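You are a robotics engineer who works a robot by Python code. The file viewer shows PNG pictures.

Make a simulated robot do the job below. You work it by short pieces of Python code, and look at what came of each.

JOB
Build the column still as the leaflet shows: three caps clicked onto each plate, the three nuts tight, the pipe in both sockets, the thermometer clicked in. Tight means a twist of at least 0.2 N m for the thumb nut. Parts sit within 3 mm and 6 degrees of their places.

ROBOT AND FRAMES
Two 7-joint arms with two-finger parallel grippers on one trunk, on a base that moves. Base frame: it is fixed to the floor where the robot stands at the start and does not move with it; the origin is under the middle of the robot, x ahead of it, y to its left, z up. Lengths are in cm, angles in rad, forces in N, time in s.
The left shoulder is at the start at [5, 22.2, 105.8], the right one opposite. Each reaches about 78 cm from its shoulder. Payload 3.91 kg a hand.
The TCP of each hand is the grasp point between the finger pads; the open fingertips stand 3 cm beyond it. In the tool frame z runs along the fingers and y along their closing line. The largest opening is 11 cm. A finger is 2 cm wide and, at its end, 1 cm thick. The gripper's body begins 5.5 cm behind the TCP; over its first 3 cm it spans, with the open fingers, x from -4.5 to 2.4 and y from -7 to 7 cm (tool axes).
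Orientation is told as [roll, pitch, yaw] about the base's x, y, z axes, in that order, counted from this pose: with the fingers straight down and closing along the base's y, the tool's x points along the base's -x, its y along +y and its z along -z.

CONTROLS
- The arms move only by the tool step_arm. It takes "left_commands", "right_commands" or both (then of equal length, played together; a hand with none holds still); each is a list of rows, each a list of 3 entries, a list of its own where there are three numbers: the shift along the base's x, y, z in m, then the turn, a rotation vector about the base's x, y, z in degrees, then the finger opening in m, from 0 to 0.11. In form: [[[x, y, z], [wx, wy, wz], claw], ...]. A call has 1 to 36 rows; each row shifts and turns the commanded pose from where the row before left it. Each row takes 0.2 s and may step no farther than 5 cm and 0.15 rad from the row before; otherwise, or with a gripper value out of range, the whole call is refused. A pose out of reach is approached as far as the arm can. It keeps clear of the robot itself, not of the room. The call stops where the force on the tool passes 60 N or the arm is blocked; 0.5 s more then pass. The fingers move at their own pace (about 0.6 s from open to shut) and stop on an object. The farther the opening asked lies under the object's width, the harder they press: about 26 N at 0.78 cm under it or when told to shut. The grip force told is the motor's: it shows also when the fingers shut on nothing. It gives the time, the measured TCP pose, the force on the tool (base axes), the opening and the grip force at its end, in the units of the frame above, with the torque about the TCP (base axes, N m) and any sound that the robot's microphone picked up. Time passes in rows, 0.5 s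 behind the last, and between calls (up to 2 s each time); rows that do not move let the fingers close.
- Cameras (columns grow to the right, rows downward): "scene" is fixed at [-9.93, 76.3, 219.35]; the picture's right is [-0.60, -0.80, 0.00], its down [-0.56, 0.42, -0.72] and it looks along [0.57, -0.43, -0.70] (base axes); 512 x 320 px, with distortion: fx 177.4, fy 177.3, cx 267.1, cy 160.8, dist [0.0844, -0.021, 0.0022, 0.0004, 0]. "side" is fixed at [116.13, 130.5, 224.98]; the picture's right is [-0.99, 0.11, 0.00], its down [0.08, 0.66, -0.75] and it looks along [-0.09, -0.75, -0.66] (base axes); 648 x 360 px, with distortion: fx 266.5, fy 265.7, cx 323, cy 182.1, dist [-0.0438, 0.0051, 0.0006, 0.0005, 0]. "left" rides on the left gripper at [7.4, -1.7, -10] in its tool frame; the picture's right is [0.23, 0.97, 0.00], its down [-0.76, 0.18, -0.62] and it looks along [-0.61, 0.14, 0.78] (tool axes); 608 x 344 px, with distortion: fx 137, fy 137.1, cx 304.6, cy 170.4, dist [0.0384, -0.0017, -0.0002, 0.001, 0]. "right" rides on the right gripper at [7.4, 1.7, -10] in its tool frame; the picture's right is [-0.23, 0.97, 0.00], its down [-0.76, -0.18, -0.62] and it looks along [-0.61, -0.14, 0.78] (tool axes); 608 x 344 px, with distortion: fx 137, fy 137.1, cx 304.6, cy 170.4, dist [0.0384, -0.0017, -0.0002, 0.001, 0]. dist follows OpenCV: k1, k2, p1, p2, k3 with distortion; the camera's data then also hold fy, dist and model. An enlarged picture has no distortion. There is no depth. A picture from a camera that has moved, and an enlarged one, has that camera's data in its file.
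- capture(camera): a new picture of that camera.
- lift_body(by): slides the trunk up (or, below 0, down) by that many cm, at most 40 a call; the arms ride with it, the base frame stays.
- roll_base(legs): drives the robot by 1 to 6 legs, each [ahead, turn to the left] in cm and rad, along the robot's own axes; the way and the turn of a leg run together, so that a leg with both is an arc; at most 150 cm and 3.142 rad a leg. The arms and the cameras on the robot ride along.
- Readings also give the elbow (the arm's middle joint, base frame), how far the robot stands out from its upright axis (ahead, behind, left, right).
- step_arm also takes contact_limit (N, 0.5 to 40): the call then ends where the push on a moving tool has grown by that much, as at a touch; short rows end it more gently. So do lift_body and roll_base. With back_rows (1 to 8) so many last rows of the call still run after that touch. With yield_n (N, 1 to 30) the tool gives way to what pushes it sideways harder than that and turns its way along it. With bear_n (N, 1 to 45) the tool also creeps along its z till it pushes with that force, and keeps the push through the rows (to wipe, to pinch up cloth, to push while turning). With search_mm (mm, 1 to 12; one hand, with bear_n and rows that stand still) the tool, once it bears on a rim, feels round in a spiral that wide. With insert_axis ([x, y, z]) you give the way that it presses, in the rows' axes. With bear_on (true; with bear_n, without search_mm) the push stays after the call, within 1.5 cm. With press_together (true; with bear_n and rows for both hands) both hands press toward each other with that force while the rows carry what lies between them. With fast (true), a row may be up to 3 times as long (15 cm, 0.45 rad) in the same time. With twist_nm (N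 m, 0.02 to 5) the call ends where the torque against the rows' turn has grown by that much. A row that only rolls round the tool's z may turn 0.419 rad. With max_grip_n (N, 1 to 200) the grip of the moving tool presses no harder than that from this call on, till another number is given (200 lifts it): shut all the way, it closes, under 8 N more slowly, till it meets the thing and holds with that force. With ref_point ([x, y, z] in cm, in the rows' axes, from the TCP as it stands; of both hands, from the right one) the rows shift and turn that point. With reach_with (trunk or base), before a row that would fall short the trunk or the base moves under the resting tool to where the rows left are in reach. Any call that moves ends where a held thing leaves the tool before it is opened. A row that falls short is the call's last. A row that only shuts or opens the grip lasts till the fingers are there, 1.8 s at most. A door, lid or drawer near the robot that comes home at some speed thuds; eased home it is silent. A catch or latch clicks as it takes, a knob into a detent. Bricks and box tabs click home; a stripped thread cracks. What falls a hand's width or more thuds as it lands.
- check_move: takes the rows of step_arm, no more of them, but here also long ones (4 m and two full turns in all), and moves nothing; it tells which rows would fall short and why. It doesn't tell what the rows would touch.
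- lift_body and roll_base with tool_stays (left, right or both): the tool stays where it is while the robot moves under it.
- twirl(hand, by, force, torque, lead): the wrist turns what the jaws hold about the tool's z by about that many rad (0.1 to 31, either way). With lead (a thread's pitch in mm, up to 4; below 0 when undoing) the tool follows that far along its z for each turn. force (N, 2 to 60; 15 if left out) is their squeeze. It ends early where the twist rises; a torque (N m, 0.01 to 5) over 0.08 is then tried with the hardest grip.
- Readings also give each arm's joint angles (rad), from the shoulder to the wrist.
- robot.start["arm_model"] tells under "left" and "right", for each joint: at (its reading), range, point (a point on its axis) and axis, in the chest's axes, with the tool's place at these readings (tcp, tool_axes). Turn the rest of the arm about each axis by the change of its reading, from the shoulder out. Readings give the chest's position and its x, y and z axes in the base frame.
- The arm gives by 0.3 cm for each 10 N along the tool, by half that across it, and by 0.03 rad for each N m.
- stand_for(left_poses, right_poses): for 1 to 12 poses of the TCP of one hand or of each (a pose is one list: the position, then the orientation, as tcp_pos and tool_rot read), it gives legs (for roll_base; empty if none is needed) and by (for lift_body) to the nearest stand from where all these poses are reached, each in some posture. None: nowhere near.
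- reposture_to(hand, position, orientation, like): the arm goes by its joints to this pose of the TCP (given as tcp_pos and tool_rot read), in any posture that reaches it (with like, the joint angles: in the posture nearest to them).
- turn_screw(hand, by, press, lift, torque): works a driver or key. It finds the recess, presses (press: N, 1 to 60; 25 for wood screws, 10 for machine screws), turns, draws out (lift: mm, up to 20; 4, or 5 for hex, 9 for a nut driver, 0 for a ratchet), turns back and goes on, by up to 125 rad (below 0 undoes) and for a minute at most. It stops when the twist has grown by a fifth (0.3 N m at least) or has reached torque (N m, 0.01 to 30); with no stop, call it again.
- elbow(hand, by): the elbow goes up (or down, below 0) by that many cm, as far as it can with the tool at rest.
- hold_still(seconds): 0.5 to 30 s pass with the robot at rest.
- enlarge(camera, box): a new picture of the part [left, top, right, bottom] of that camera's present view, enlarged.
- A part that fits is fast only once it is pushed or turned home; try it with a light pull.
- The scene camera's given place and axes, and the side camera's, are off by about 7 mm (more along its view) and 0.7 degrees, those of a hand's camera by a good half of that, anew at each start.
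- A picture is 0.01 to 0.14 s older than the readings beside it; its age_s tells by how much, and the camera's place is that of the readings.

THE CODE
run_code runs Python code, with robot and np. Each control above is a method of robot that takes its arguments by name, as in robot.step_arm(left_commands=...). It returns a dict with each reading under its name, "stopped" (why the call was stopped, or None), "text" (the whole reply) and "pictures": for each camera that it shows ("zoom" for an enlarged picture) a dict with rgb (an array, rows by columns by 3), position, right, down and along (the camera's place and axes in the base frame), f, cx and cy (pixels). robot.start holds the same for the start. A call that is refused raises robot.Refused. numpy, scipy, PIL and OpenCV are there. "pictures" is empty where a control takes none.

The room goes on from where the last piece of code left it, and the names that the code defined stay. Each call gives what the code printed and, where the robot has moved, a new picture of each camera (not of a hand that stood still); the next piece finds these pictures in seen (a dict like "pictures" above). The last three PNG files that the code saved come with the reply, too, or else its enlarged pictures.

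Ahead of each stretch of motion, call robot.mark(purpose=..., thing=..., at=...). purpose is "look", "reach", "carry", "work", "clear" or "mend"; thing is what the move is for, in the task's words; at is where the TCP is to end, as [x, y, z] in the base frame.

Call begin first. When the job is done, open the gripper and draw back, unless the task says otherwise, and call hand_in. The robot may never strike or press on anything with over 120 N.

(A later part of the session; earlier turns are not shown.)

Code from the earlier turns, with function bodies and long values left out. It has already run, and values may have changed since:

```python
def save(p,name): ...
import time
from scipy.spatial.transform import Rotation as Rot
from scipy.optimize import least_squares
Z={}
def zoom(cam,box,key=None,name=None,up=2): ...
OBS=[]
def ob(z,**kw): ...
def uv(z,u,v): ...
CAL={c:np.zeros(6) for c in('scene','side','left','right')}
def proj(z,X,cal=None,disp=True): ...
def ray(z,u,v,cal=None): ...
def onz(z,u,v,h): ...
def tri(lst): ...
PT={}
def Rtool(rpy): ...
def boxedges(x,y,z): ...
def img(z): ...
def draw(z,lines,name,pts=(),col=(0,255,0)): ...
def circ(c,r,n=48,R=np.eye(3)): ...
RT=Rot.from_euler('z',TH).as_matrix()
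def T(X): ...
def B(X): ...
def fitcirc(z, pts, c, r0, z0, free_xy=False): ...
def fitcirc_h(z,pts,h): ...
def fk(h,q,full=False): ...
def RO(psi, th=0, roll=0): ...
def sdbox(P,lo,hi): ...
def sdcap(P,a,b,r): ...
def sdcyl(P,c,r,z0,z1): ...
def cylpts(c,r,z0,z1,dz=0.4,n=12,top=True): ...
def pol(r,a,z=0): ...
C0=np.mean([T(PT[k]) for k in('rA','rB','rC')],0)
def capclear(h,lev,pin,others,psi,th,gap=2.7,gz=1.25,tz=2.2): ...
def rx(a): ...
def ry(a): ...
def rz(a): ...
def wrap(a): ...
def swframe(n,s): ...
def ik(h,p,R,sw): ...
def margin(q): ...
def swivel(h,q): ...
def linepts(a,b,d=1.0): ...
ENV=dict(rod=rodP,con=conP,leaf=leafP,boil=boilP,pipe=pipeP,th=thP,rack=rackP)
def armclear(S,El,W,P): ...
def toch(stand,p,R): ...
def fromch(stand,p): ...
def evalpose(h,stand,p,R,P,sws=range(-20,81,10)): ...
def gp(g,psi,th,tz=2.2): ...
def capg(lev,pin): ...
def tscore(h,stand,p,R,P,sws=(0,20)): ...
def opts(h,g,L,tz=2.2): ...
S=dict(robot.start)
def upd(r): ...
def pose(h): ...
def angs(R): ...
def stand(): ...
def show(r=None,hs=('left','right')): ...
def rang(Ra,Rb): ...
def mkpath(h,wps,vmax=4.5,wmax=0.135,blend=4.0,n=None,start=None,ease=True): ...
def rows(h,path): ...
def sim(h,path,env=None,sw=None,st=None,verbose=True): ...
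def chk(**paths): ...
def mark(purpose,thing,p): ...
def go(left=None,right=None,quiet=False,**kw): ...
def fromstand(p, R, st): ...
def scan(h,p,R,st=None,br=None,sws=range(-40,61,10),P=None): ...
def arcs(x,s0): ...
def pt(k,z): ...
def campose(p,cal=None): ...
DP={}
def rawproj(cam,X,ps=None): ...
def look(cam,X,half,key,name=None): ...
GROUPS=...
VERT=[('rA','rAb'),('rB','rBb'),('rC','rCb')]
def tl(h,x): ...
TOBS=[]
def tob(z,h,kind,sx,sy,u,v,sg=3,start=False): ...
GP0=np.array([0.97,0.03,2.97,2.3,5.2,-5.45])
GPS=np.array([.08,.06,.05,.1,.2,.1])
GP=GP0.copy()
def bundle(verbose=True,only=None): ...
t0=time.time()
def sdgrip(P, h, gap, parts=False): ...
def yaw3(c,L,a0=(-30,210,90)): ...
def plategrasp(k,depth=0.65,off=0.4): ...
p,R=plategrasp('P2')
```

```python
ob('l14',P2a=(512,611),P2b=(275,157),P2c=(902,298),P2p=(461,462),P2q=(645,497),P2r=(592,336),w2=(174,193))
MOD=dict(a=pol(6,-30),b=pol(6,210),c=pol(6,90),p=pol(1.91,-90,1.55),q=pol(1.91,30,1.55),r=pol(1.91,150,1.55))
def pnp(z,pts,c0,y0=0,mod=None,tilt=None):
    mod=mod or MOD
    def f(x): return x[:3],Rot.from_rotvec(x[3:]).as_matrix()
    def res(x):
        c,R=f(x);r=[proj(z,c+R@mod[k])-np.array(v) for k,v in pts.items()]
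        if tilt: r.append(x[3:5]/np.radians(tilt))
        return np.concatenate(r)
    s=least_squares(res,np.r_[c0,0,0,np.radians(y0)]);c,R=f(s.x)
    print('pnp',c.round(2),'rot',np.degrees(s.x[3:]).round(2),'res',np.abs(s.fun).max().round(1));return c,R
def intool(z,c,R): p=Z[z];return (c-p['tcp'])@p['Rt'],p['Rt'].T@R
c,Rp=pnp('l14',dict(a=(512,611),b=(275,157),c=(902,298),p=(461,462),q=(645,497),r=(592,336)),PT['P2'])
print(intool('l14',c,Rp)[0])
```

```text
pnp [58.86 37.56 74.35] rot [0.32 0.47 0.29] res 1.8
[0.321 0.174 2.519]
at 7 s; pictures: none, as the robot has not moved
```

```python
p0,Rn=pose('left');R=RO(-29.7)
p=np.array([c[0],c[1],74.40])-0.4*R[:,0]+[0,0,3-0.68]
print(p-p0)
r=go(left=[(p,R,10.0),(p,R,0.0)])
F0=T(S['left_wrist_force'])
mark('carry','first plate',C0+[0,0,108])
p0,_=pose('left')
r=go(left=mkpath('left',[(p0+[0,0,6],None)],vmax=2))
look('left',tl('left',[0.4,0,2.4]),6.5,'l15','a.png')
```

```text
[ 0.152  0.106 -0.15 ]
t 8.2 stopped: None {"left joints allow a turn about the tool's z of": [2.618, -3.491]}
left [59.41 37.37 76.77] [-29.4  -0.1  -0.3] gap 9.08 grip 25.6 F [-1.8 -0.6  3.5] M [-0.09  0.1  -0.05] sw 5 q [ 1.79  2.07 -2.06  1.98  1.35 -1.35 -0.4 ]
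stand [ 31.04 -11.13  -8.66 106.35]
t 9.7 stopped: None {"left joints allow a turn about the tool's z of": [2.618, -3.491]}
left [59.38 37.32 82.79] [-29.6   0.1   0.1] gap 9.08 grip 25.8 F [-0.1 -0.9 -4.2] M [ 0.03 -0.05 -0.01] sw -3 q [ 1.8   2.11 -1.85  2.04  1.43 -1.55 -0.41]
stand [ 31.1  -11.12  -8.66 106.32]
at 10 s; pictures: scene, left, side, a.png
```

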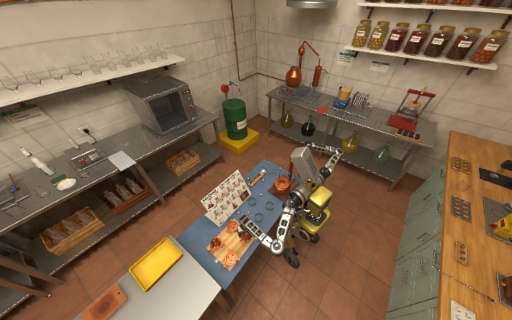

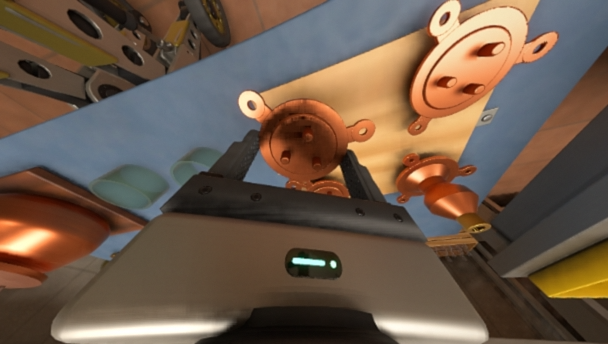

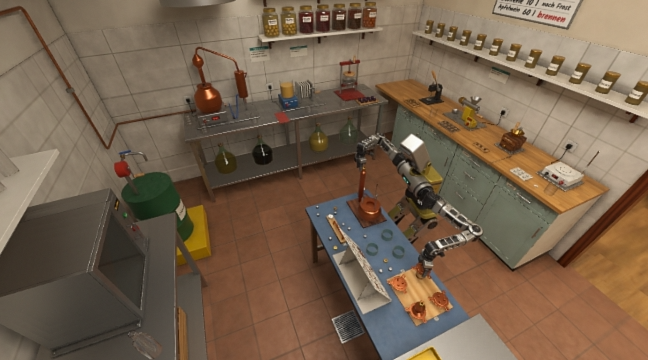

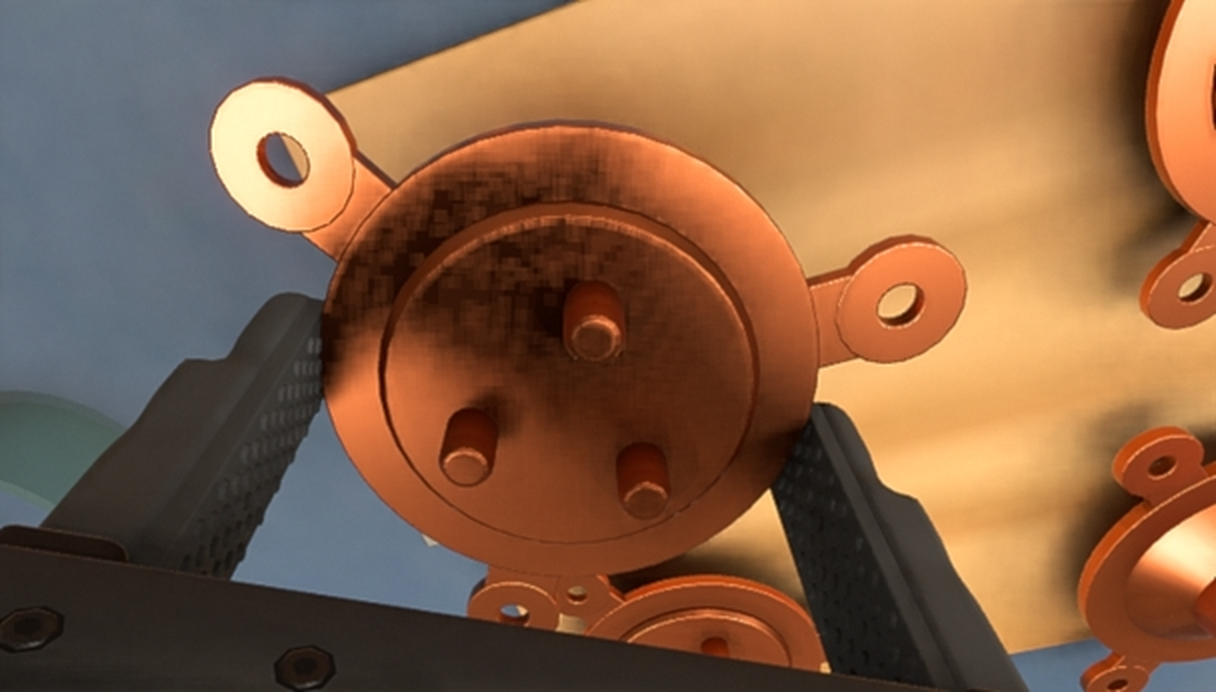

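```python
c,Rp=pnp('l15',dict(a=(515,611),b=(283,159),c=(901,304),p=(465,461),q=(646,499),r=(596,338)),tl('left',[0.4,0,2.4]))
HELD=intool('l15',c,Rp);print(HELD[0],angs(Rp.T@Z['l15']['Rt']))
def rodinfo():
    L=[PT['rA'],PT['rC'],PT['rB']];c=np.mean(L,0);return c,yaw3(c,L)
def placepose(held,c,Rp): R=Rp@held[1].T;return c-R@held[0],R
cR,yR=rodinfo();print(cR,yR)
C0=np.array([cR[0],cR[1],0])
ENV['rod']=np.vstack([cylpts(C0+pol(6,a+yR),.3,84.5,100.1,n=6) for a in(-30,90,210)])
ENV['con']=np.vstack([cylpts(PT['cond'],2.2,76,104.8,1.0),cylpts(PT['cond'],1.1,104.8,107.9,1.0)])
p,R=placepose(HELD,C0+[0,0,103.6],rz(np.radians(yR)))
print(p,angs(R))
pa=mkpath('left',[(np.array([61,22,100.]),None),(p+[0,12,0.8],R),(p,R)],vmax=4,blend=6)
sim('left',pa,sw=15);chk(left=pa);scan('left',p,R)
```

```text
pnp [58.93 37.72 80.41] rot [0.63 0.21 0.35] res 2.9
[0.586 0.116 2.376] [-29.959   0.55   -0.327]
[ 63.748 -19.237 100.088] -0.5981606485979789
[ 64.181 -19.611 105.982] [-30.557   0.55   -0.327]
left rows 19 unreachable 0
  joint margin -0.41 [-1.07  2.98  1.66  1.65  2.07 -1.68  1.15] end q [-1.07  2.98  1.66  1.65  2.07 -1.68  1.15]
  arm clear 17.4 con  hand clear 3.3 rod
every row is in reach
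d=43 -40:-0.36(j6)/9 -30:-0.23(j6)/11 -20:-0.10(j6)/14 -10:0.02(j6)/16 0:0.15(j6)/17 10:0.27(j6)/18 20:0.38(j6)/18 30:0.49(j6)/18 40:0.50(j5)/18 50:0.36(j5)/18 60:0.21(j5)/18
at 10 s; pictures: scene, side
```

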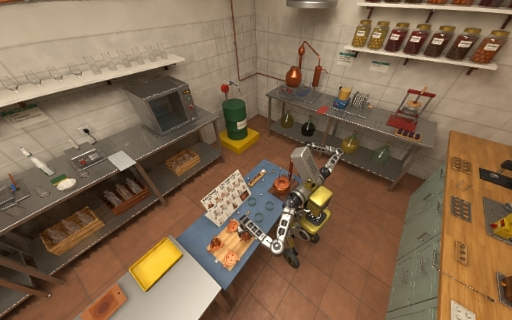

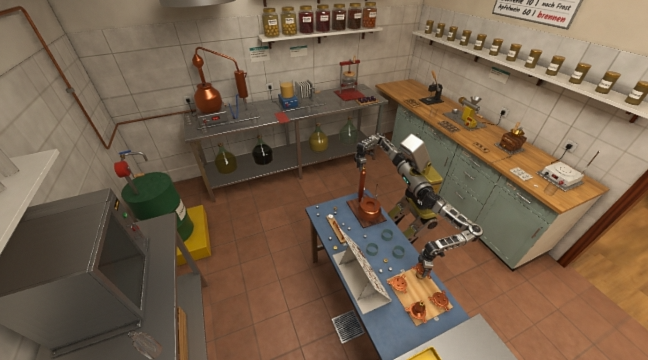

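```python
def sim(h,path,env=None,sw=None,st=None,verbose=True):
    st=st or stand();q=np.array(S[h+'_joint angles']);sw=swivel(h,q) if sw is None else sw;s=1 if h=='left' else -1;br=np.sign(q[5])
    env=ENV if env is None else env; rep=[]
    for p,R,g in path:
        pc,Rc=toch(st,p,R);best=None
        for dsw in(0,5,-5,10,-10,20,-20,30,-30,45):
            sols,El,W=ik(h,pc,Rc,sw+dsw)
            if not sols: break
            q=max([x for x in sols if np.sign(x[5])==br],key=margin)
            if best is None or margin(q)>margin(best[0]): best=(q,El,W,sw+dsw)
            if margin(q)>0.1: break
        if best is None: rep.append(None);continue
        q,El,W,w=best
        Sx,El,W=fromch(st,np.array([5,22.22*s,0])),fromch(st,El),fromch(st,W)
        a=min((armclear(Sx,El,W,P),k) for k,P in env.items());b=min((sdgrip((P-p)@R,h,g).min(),k) for k,P in env.items())
        rep.append((margin(q),q.copy(),a,b,w))
    if verbose:
        ok=[r for r in rep if r];print(h,'rows',len(path),'unreachable',len(rep)-len(ok),end='; ')
        if ok:
            m=min(ok,key=lambda r:r[0]);print('joint margin %.2f'%m[0],m[1].round(2),'sw',round(m[4]),end='; ');print('arm clear %.1f %s'%min(r[2] for r in ok),'; hand clear %.1f %s'%min(r[3] for r in ok))
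    return rep
pa=mkpath('left',[(np.array([67,24,99.]),None),(p+[2,13,0.8],R),(p,R)],vmax=4,blend=6)
sim('left',pa);r=chk(left=pa)
mark('carry','first plate',p)
r=go(left=pa)
look('left',tl('left',[0.4,0,3.4]),6.8,'l16','a.png')
print({k:proj('l16',PT[k]).round().tolist() for k in['rA','rB','rC','rAb','rBb','rCb','cond']})
look('side',C0+[0,0,101],9,'d11','b.png');look('scene',C0+[0,0,101],9,'s11','c.png')
```

```text
left rows 19 unreachable 0; joint margin 0.11 [ 1.87  0.38 -1.24  1.83  1.97 -1.9   1.18] sw -3; arm clear 16.7 rod ; hand clear 3.3 rod
every row is in reach
t 14.1 stopped: None {"left joints allow a turn about the tool's z of": [4.189, -2.443]}
left [ 64.12 -19.72 106.19] [-30.4   0.5  -0.5] gap 9.08 grip 25.9 F [ 0.1  0.7 -2.9] M [-0.01 -0.01  0.02] sw 16 q [ 2.09  0.16 -1.49  1.63  2.09 -1.68  1.14]
stand [ 31.15 -11.15  -8.66 105.94]
{'rA': [529.0, 554.0], 'rB': [855.0, 269.0], 'rC': [344.0, 138.0], 'rAb': [550.0, 324.0], 'rBb': [740.0, 121.0], 'rCb': [453.0, 41.0], 'cond': [-223.0, 755.0]}
at 14 s; pictures: scene, left, side, a.png, b.png, c.png
```

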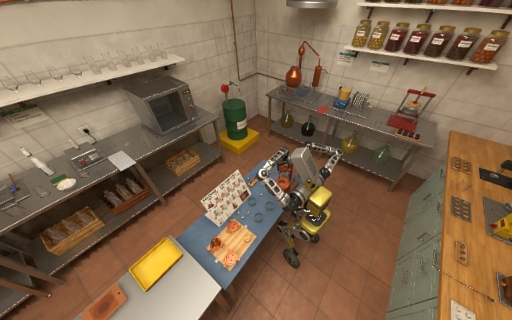

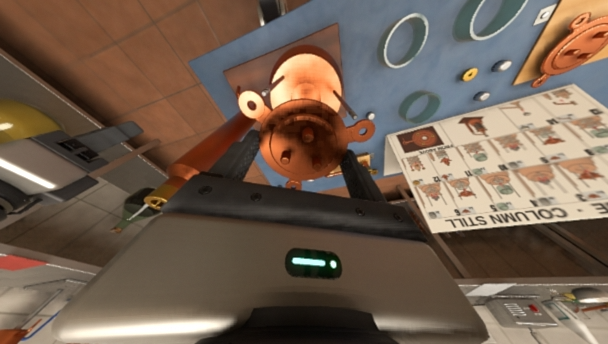

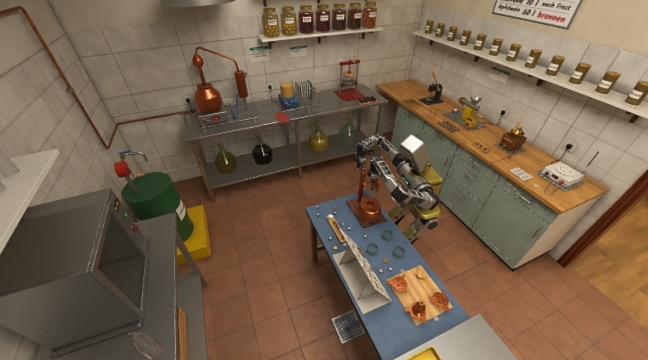

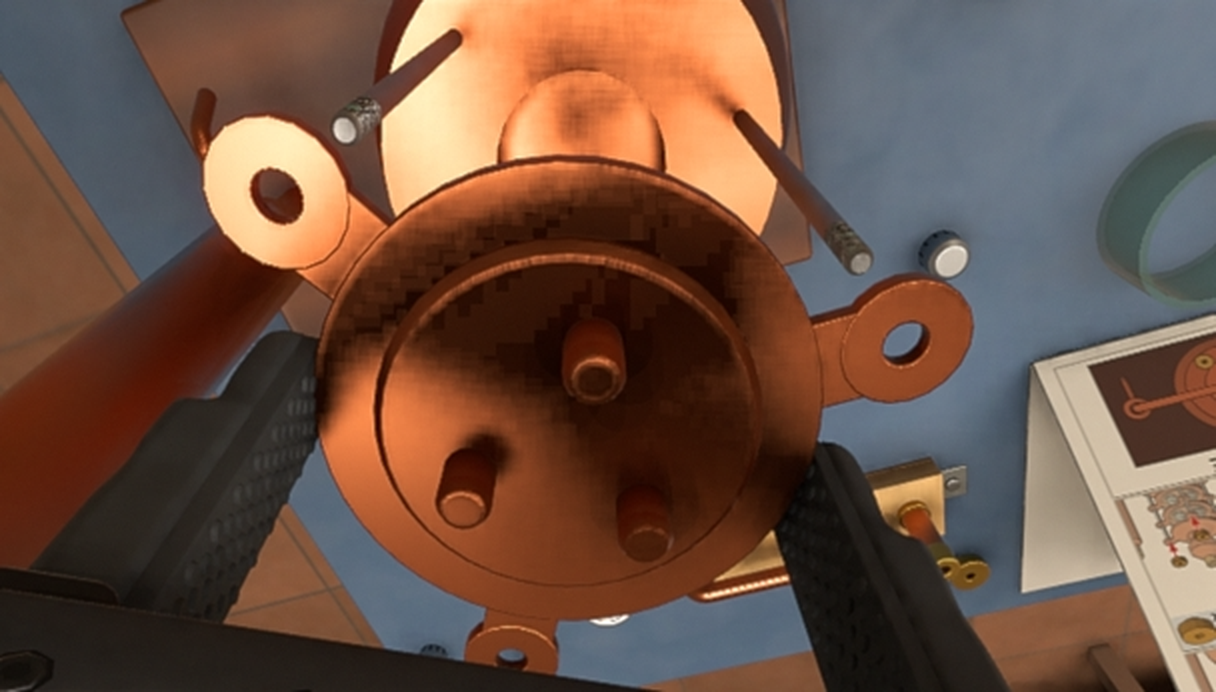

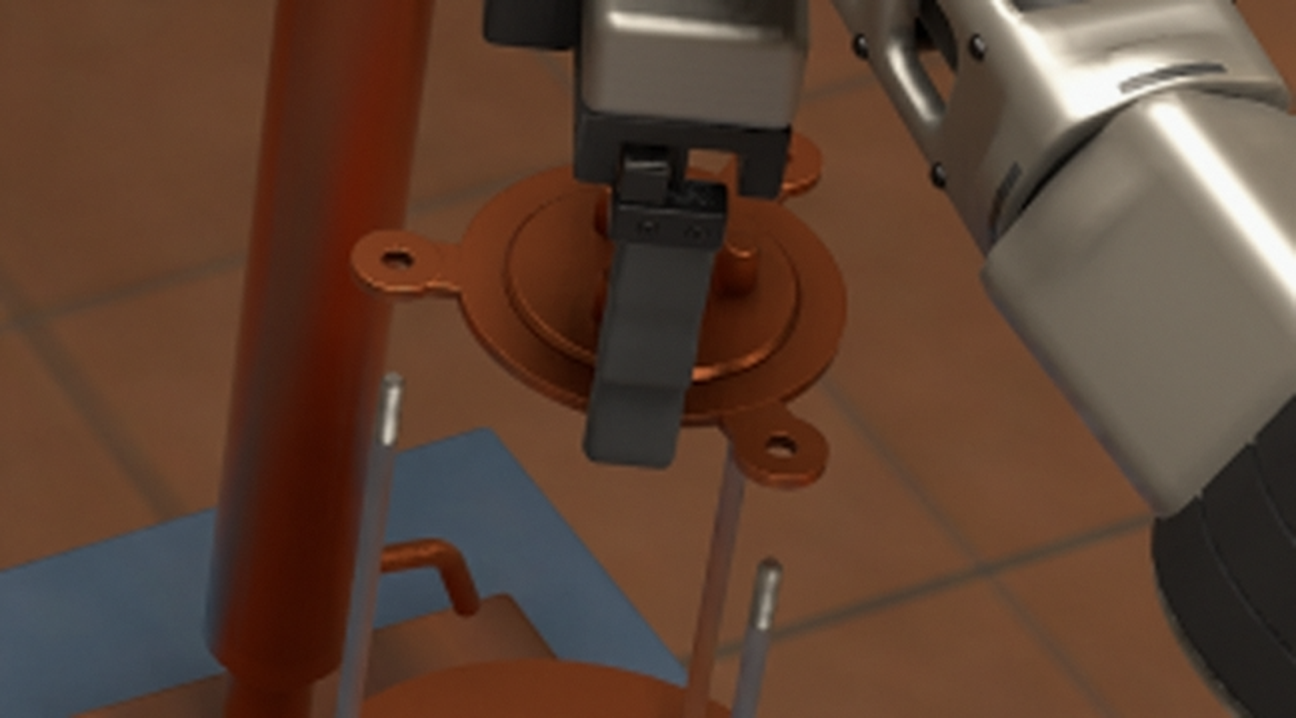

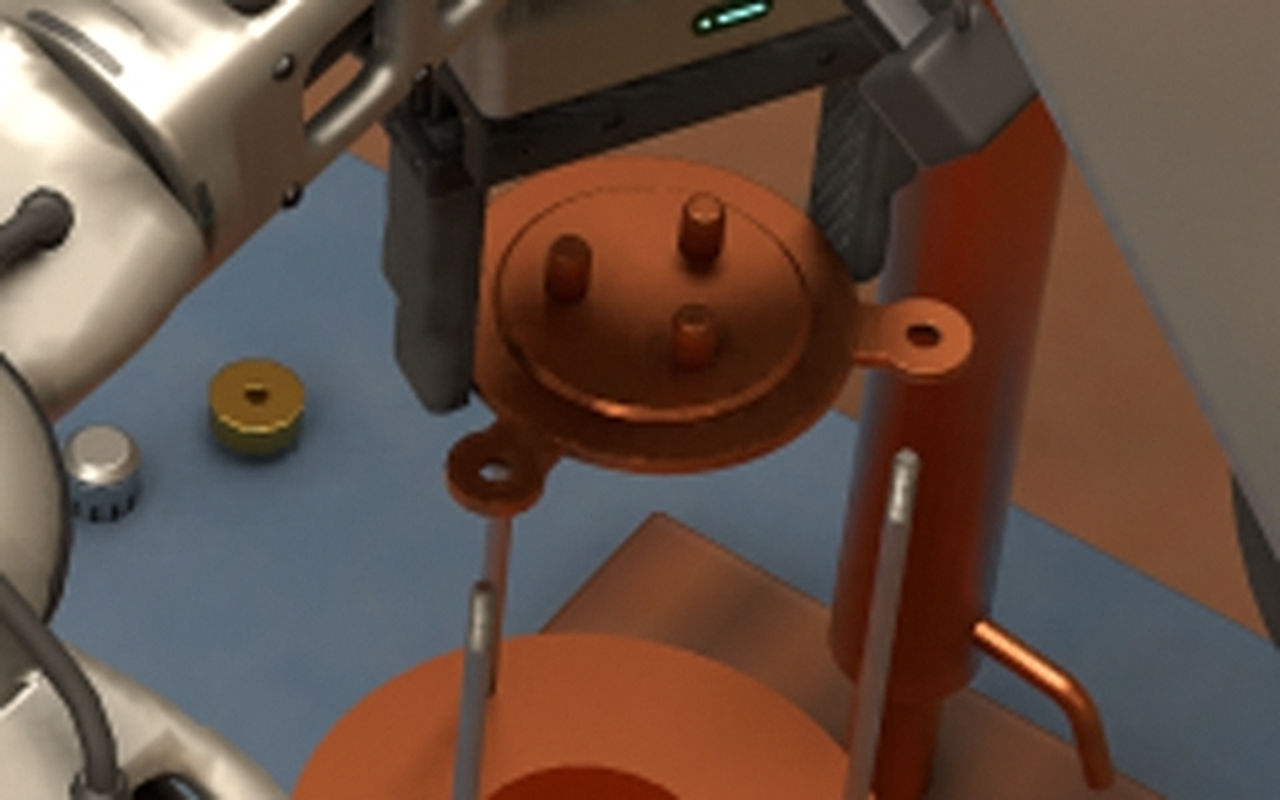

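```python
look('left',PT['cond'],2,'l17','a.png');print(proj('l17',PT['cond']))
p=zoom('left',[390,110,490,190],None,'b.png');p=zoom('left',[470,85,590,165],None,'c.png')
```

```text
[656.617 267.907]
at 14 s; pictures: a.png, b.png, c.png
```

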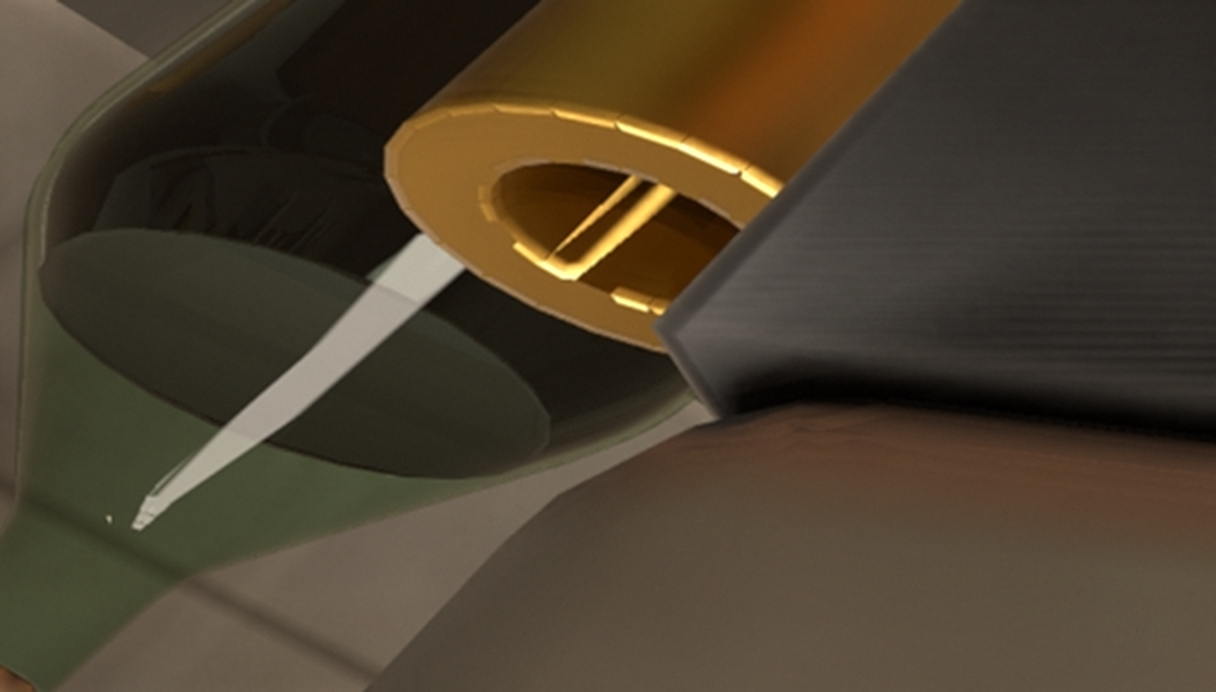

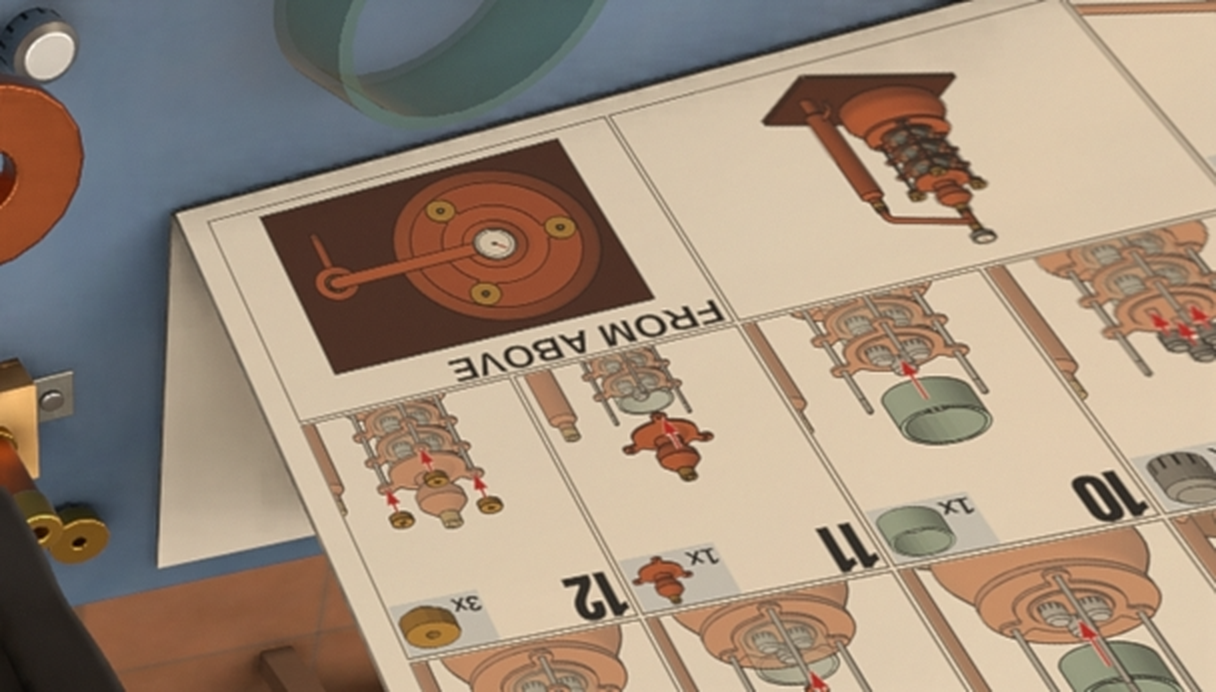

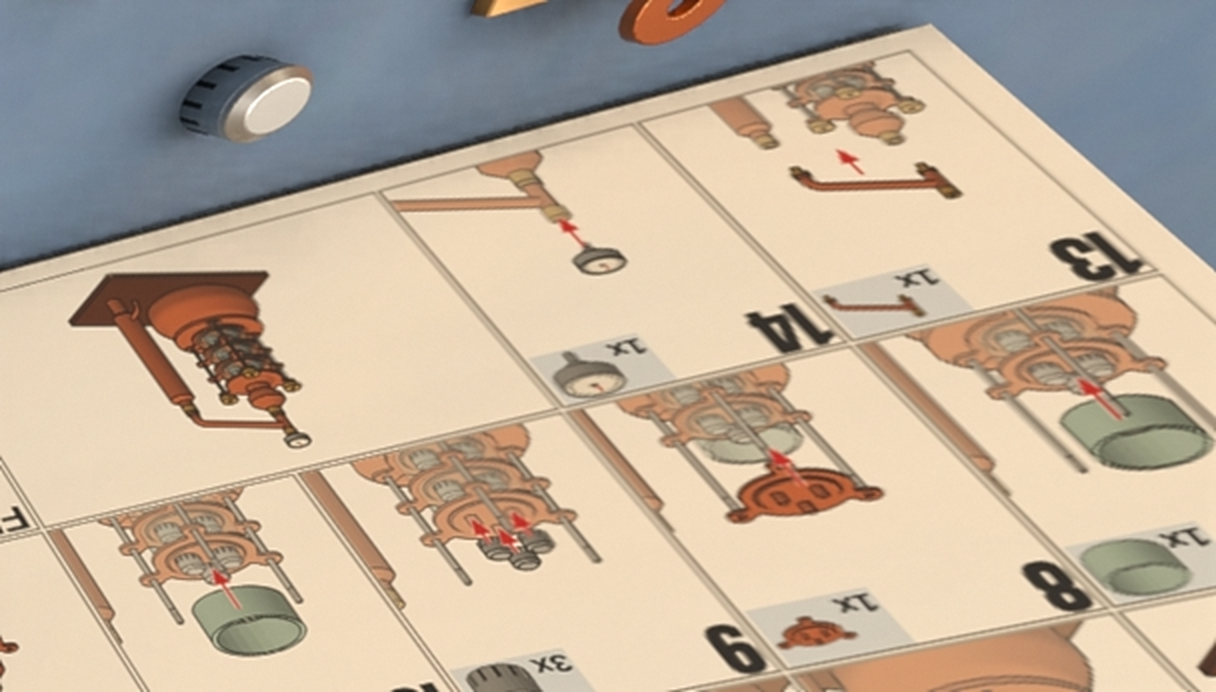

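```python
cc=fitcirc_h('l17',[(385,160),(420,115),(480,103),(600,115),(740,175),(420,230),(520,298),(650,349)],107.85);print(cc)
uvc=proj('l17',[cc[0][0],cc[0][1],107.85]);print(uvc)
ob('l16',rC=(344,130),rB=(860,263),rCb=(453,38),rBb=(740,117),c7=(951,258),scr3=(954,482),n3=(969,572),X1b=(276,195),X1c=(907,344),X1a=(512,657),X1p=(463,503),X1q=(645,543),X1r=(593,381))
ob('d11',X1a=(396,259),X1c=(780,445),rA=(393,378),rB=(770,566))
ob('s11',X1b=(922,335),X1c=(494,468),rC=(907,456),rB=(483,587),X1p=(704,208),X1q=(569,246),X1r=(694,317),n1=(256,395),c3=(102,447))
bundle(only=['rA','rB','rC','X1a','X1b','X1c','X1p','X1q','X1r','n3','c7'])
c,Rp=pnp('l16',dict(b=(276,195),c=(907,344),a=(512,657),p=(463,503),q=(645,543),r=(593,381)),C0+[0,0,103.6])
print([ (c+Rp@MOD[k]).round(2) for k in 'abc'])
print([np.linalg.norm(PT[a]-PT[b]).round(3) for a,b in(('rA','rB'),('rB','rC'),('rC','rA'),('P2a','P2b'),('P2b','P2c'),('P2c','P2a'))])
```

```text
(array([ 63.333, -34.173,   1.096]), np.float64(0.033))
[633.521 239.945]
scene [-0.242 -0.261 -1.354] [-0.16   0.478 -0.429] sd [0.2  0.16 0.12] [0.05 0.07 0.04]
side [-0.08   0.245 -0.484] [ 0.407 -0.093  0.033] sd [0.25 0.24 0.14] [0.07 0.08 0.05]
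left [ 0.38   0.11  -0.434] [-0.176 -0.28   0.429] sd [0.02 0.04 0.06] [0.07 0.07 0.06]
right [0.125 0.031 0.672] [0.256 0.053 0.055] sd [0.03 0.04 0.11] [0.09 0.09 0.06]
('left', 5.6) [-0.032  0.001  0.014] [-0.026 -0.032 -0.008] sd [0.03 0.03 0.03] [0.05 0.05 0.04]
('right', 5.6) [-0.062 -0.015 -0.013] [-0.01   0.062  0.004] sd [0.05 0.04 0.04] [0.05 0.06 0.05]
('left', 7.2) [-0.023 -0.012  0.055] [-0.005 -0.013  0.003] sd [0.04 0.03 0.04] [0.06 0.06 0.05]
('left', 14.1) [ 0.058 -0.041  0.027] [ 0.016 -0.014  0.005] sd [0.04 0.04 0.04] [0.05 0.05 0.05]
GP [ 0.951  0.068  2.967  2.263  5.485 -5.411] tool res [0.7 1.4 0.9 1.9 0.6 0.2 0.3 4.1 3.8 0.6 0.4 0.4 0.7 1.4 0.3 0.5]
rA [ 68.85 -22.25 100.11] [0.06 0.05 0.08] [('s1', 0.9), ('d1', 1.7), ('d11', 1.6)]
rB [ 63.8  -13.21 100.07] [0.04 0.04 0.07] [('s1', 0.8), ('d1', 0.5), ('l16', 1.1), ('d11', 1.6), ('s11', 1.0)]
rC [ 58.44 -22.17 100.07] [0.05 0.04 0.08] [('s1', 1.2), ('d1', 1.9), ('l16', 0.2), ('s11', 0.7)]
c7 [76.13 -2.47 73.66] [0.06 0.06 0.08] [('s1', 0.6), ('d3', 0.7), ('s0', 0.3), ('l16', 1.2)]
n3 [99.59 -1.42 73.31] [0.09 0.08 0.09] [('d3', 1.0), ('l16', 1.1)]
X1b [ 58.59 -22.41 103.76] [0.05 0.06 0.12] [('l16', 0.8), ('s11', 1.3)]
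X1c [ 63.91 -13.42 103.75] [0.04 0.04 0.07] [('l16', 0.6), ('d11', 1.3), ('s11', 1.1)]
X1a [ 69.02 -22.52 103.81] [0.05 0.05 0.08] [('l16', 0.4), ('d11', 0.4)]
X1p [ 63.75 -21.32 105.36] [0.07 0.06 0.12] [('l16', 1.4), ('s11', 1.8)]
X1q [ 65.48 -18.52 105.4 ] [0.06 0.05 0.09] [('l16', 0.4), ('s11', 0.5)]
X1r [ 62.22 -18.5  105.31] [0.05 0.04 0.1 ] [('l16', 0.7), ('s11', 1.0)]
pnp [ 63.81 -19.44 103.83] rot [ 0.3  -0.07 -0.58] res 3.8
[array([ 68.97, -22.49, 103.82]), array([ 58.58, -22.39, 103.81]), array([ 63.87, -13.44, 103.86])]
[np.float64(10.354), np.float64(10.438), np.float64(10.411), np.float64(10.405), np.float64(10.393), np.float64(10.411)]
at 14 s; pictures: none, as the robot has not moved
```

```python
def rel(h,d,drot=(0,0,0),about=None,**kw):
    p,R=pose(h);Q=Rot.from_rotvec(np.radians(drot)).as_matrix();a=p if about is None else np.array(about)
    return mkpath(h,[(a+Q@(p-a)+np.array(d),Q@R)],**kw)
cR,yR=rodinfo();print(cR,yR);C0=np.array([cR[0],cR[1],0])
r=go(left=rel('left',(-0.135,0.235,-2.8),(-0.15,0,0.1),about=c,vmax=1.5))
look('left',tl('left',[0.4,0,2.9]),6.8,'l18','a.png')
look('side',C0+[0,0,100],7.5,'d12','b.png');look('scene',C0+[0,0,100],7.5,'s12','c.png')
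```

```text
[ 63.698 -19.213 100.085] -0.7397210372020533
t 15.8 stopped: None {"left joints allow a turn about the tool's z of": [4.189, -2.269]}
left [ 64.09 -19.58 103.22] [-30.4   0.5  -0.5] gap 9.08 grip 26.6 F [-0.2  0.8 -2.6] M [-0.05 -0.04  0.01] sw 16 q [ 2.04  0.18 -1.52  1.7   2.04 -1.63  1.18]
stand [ 31.15 -11.15  -8.66 105.94]
at 16 s; pictures: scene, left, side, a.png, b.png, c.png
```

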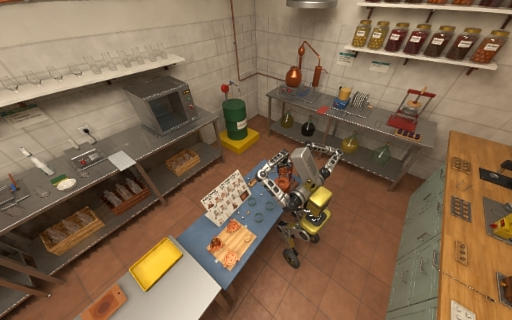

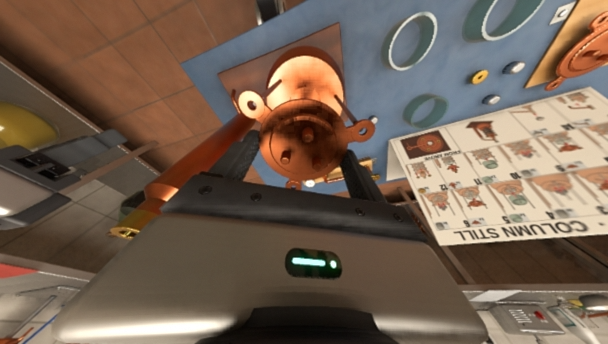

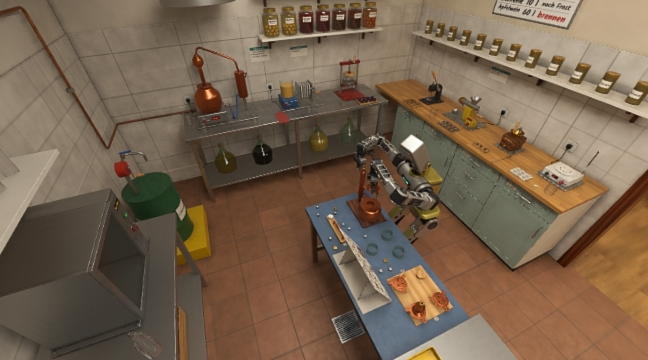

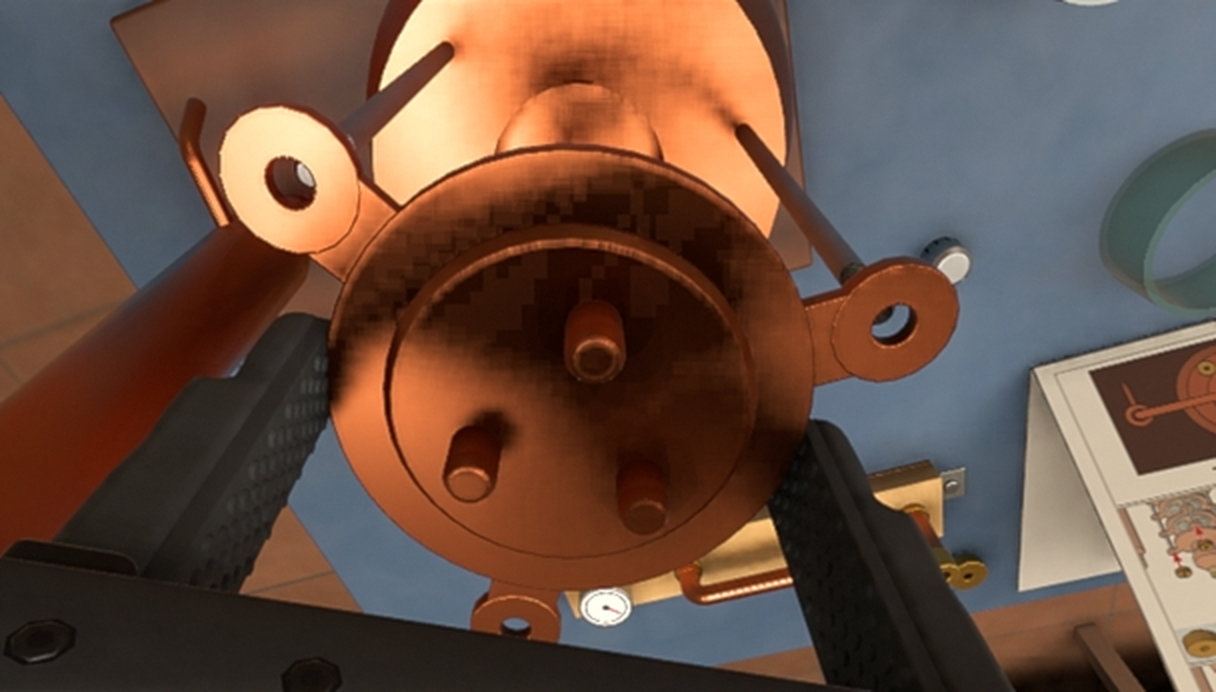

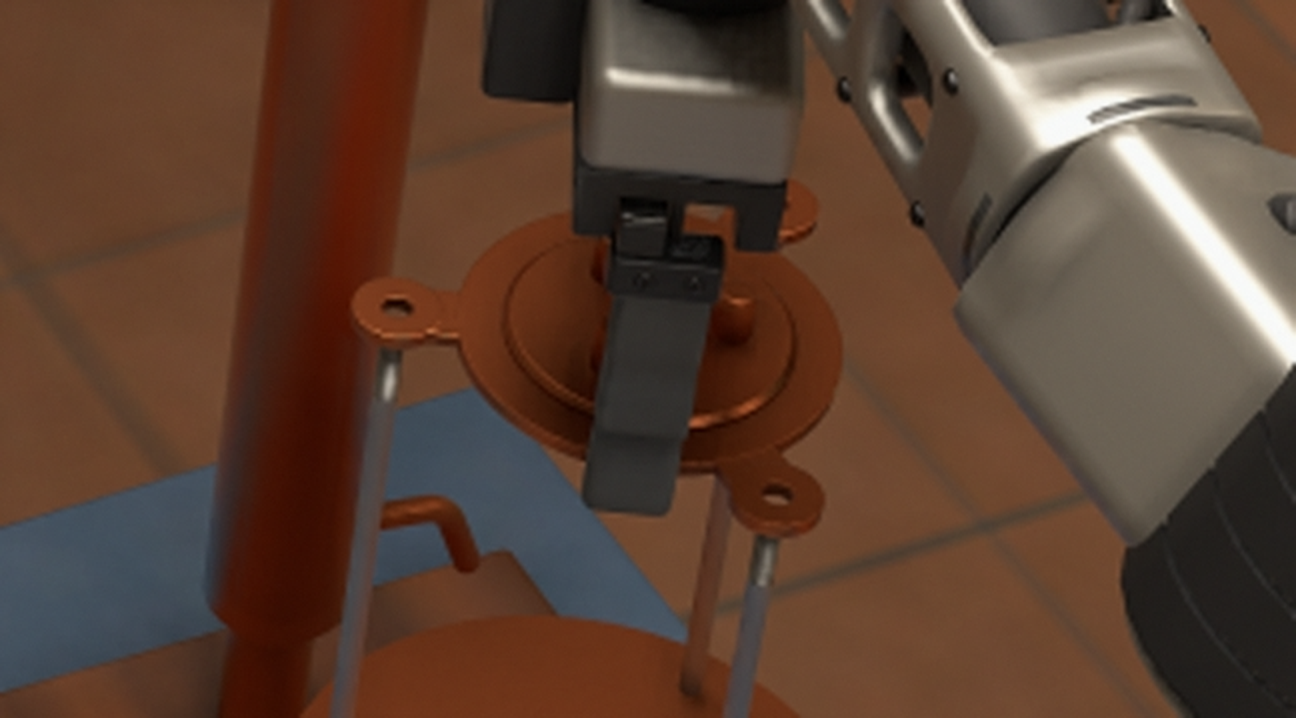

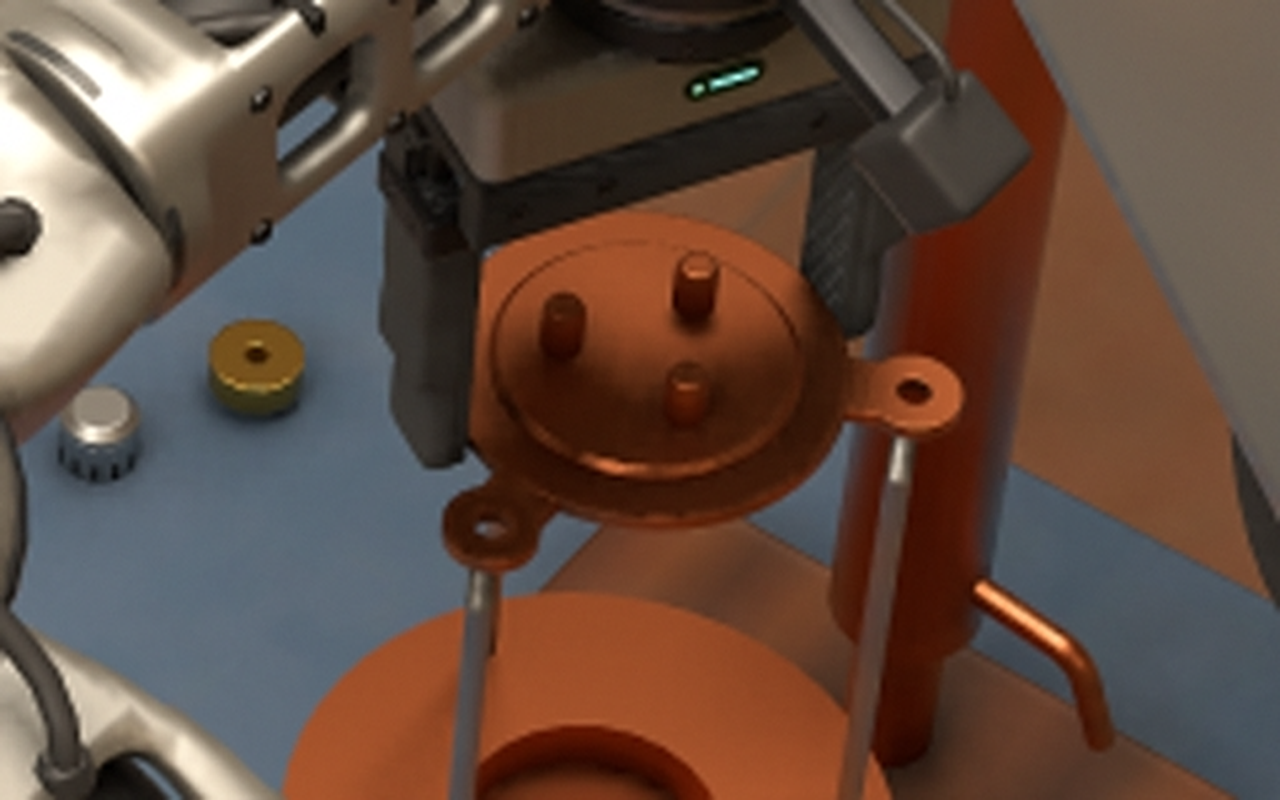

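```python
def local(known,held,c0,y0=0,mod=None,tilt=None,verbose=True):
    """known: {zoom:{point:(u,v)}} of fixed points; held: {zoom:{model point:(u,v)}}; solves pose noise and the part's pose"""
    mod=mod or MOD
    pids=list(dict.fromkeys(Z[z]['pid'] for z in list(known)+list(held) if 'pid' in Z[z]))
    def res(x):
        cal={**CAL,**DP,**{p:x[6+6*i:12+6*i] for i,p in enumerate(pids)}};R=Rot.from_rotvec(x[3:6]).as_matrix();r=[]
        for z,d in known.items(): r+=[(proj(z,PT[k],cal)-v)/1.5 for k,v in d.items()]
        for z,d in held.items(): r+=[(proj(z,x[:3]+R@mod[k],cal)-v)/1.5 for k,v in d.items()]
        for p in pids: r+=[cal[p][:3]/.06,cal[p][3:]/.001]
        if tilt: r.append(x[3:5]/np.radians(tilt))
        return np.concatenate(r)
    s=least_squares(res,np.r_[c0,0,0,np.radians(y0),np.zeros(6*len(pids))],loss='soft_l1',f_scale=2)
    for i,p in enumerate(pids): DP[p]=s.x[6+6*i:12+6*i]
    if verbose: print('part',s.x[:3].round(3),'rot',np.degrees(s.x[3:6]).round(2),'res',np.abs(s.fun).max().round(1),'pose noise',[DP[p][:3].round(2) for p in pids])
    return s.x[:3],Rot.from_rotvec(s.x[3:6]).as_matrix()
c,Rp=local({'l18':dict(rCb=(446,50),rBb=(742,131),c7=(954,264),scr3=(952,484),th=(607,607),n3=(966,571))},
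 {'l18':dict(b=(291,183),c=(893,324),a=(516,626),p=(468,480),q=(643,515),r=(595,360)),'d12':dict(a=(396,306),c=(776,493)),'s12':dict(b=(912,392),c=(490,527),p=(698,266),q=(563,305),r=(687,376))},C0+[0,0,101])
def holes(c,Rp): print('hole - tip',[(c+Rp@MOD[k]-PT[t]).round(2) for k,t in(('a','rA'),('b','rC'),('c','rB'))])
holes(c,Rp)
```

```text
part [ 63.63  -19.268 100.917] rot [-0.38 -0.5  -0.63] res 2.4 pose noise [array([-0.06,  0.05,  0.01])]
hole - tip [array([-0.06, -0.07,  0.88]), array([-0.04, -0.04,  0.82]), array([-0.11, -0.05,  0.8 ])]
at 16 s; pictures: none, as the robot has not moved
```

```python
p0,R=pose('left');d=np.array([0.06,0.05,0])
mark('carry','first plate',C0+[0.4,-0.3,87.5])
pa=[(p0+d+[0,0,-z],R,0.0) for z in(0.15,0.4,0.7,1.0,1.4,1.9,2.5)]
r=go(left=pa,contact_limit=5)
look('left',tl('left',[0.4,0,2.4]),6.8,'l19','a.png')
```

```text
t 17.8 stopped: None {"left joints allow a turn about the tool's z of": [4.189, -2.443]}
left [ 64.   -19.35 100.66] [-30.4   0.4  -0.5] gap 9.08 grip 26.0 F [-0.4 -0.5 -3.4] M [ 0.02 -0.02  0.04] sw 15 q [ 2.    0.18 -1.55  1.74  2.   -1.58  1.2 ]
stand [ 31.15 -11.15  -8.66 105.94]
at 18 s; pictures: scene, left, side, a.png
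```

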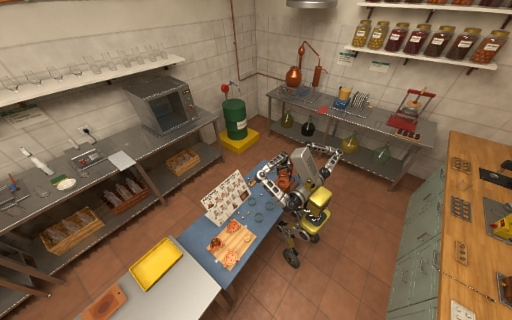

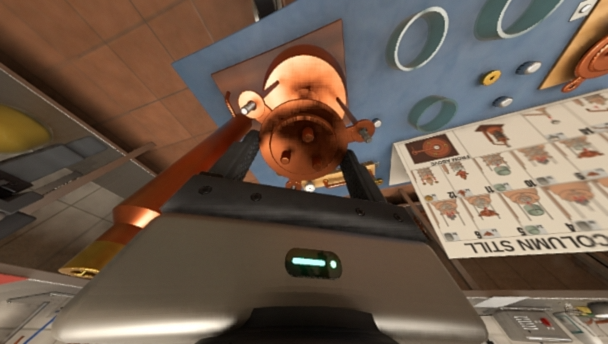

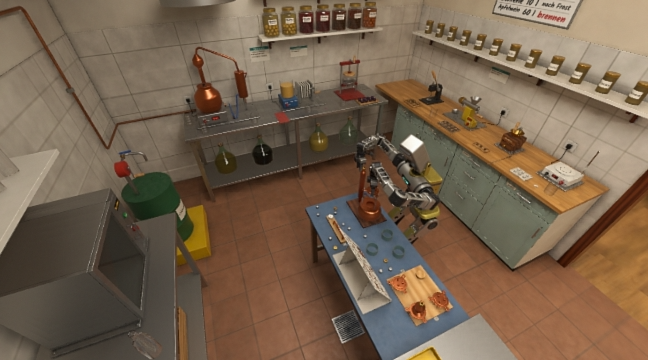

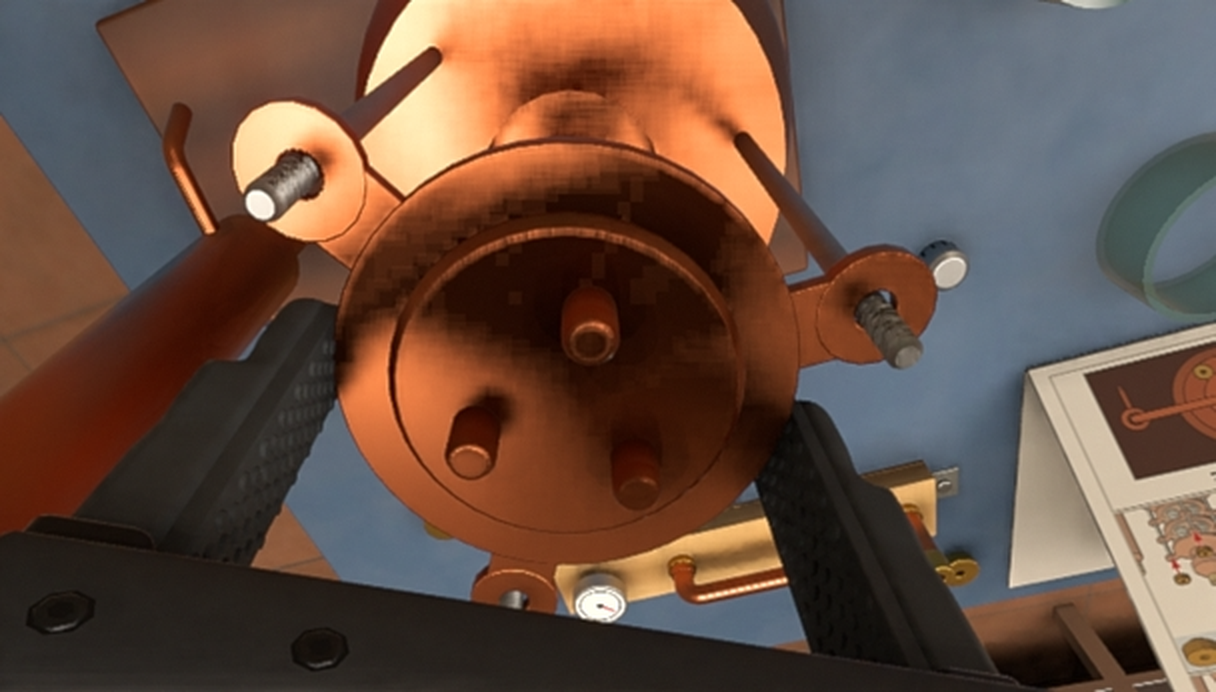

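```python
ob('l19',rC=(259,206),rB=(908,357),rCb=(434,54),rBb=(742,141),c7=(950,269),scr3=(946,483),th=(600,606),n3=(959,568))
p0,R=pose('left')
pa=mkpath('left',[(np.array([p0[0],p0[1],87.3]),None)],vmax=1.0,ease=False)
sim('left',pa)
r=go(left=pa,contact_limit=6)
look('left',tl('left',[0.4,0,2.4]),6.8,'l20','a.png');look('right',C0+[0,0,85.5],7,'r13','b.png');look('side',C0+[0,0,91],11,'d13','c.png')
```

```text
left rows 14 unreachable 0; joint margin 0.44 [ 1.98  0.19 -1.56  1.77  1.98 -1.56  1.2 ] sw 15; arm clear 2.7 rod ; hand clear -0.3 boil
t 23.4 stopped: None {"left joints allow a turn about the tool's z of": [4.189, -1.745]}
left [ 64.   -19.45  87.58] [-30.4   0.6  -0.5] gap 9.08 grip 25.9 F [ 1.  -3.4 -0.4] M [ 0.02 -0.08 -0.02] sw 16 q [ 1.81  0.16 -1.77  1.86  1.74 -1.35  1.28]
stand [ 31.13 -11.16  -8.66 105.67]
at 23 s; pictures: scene, left, side, a.png, b.png, c.png
```

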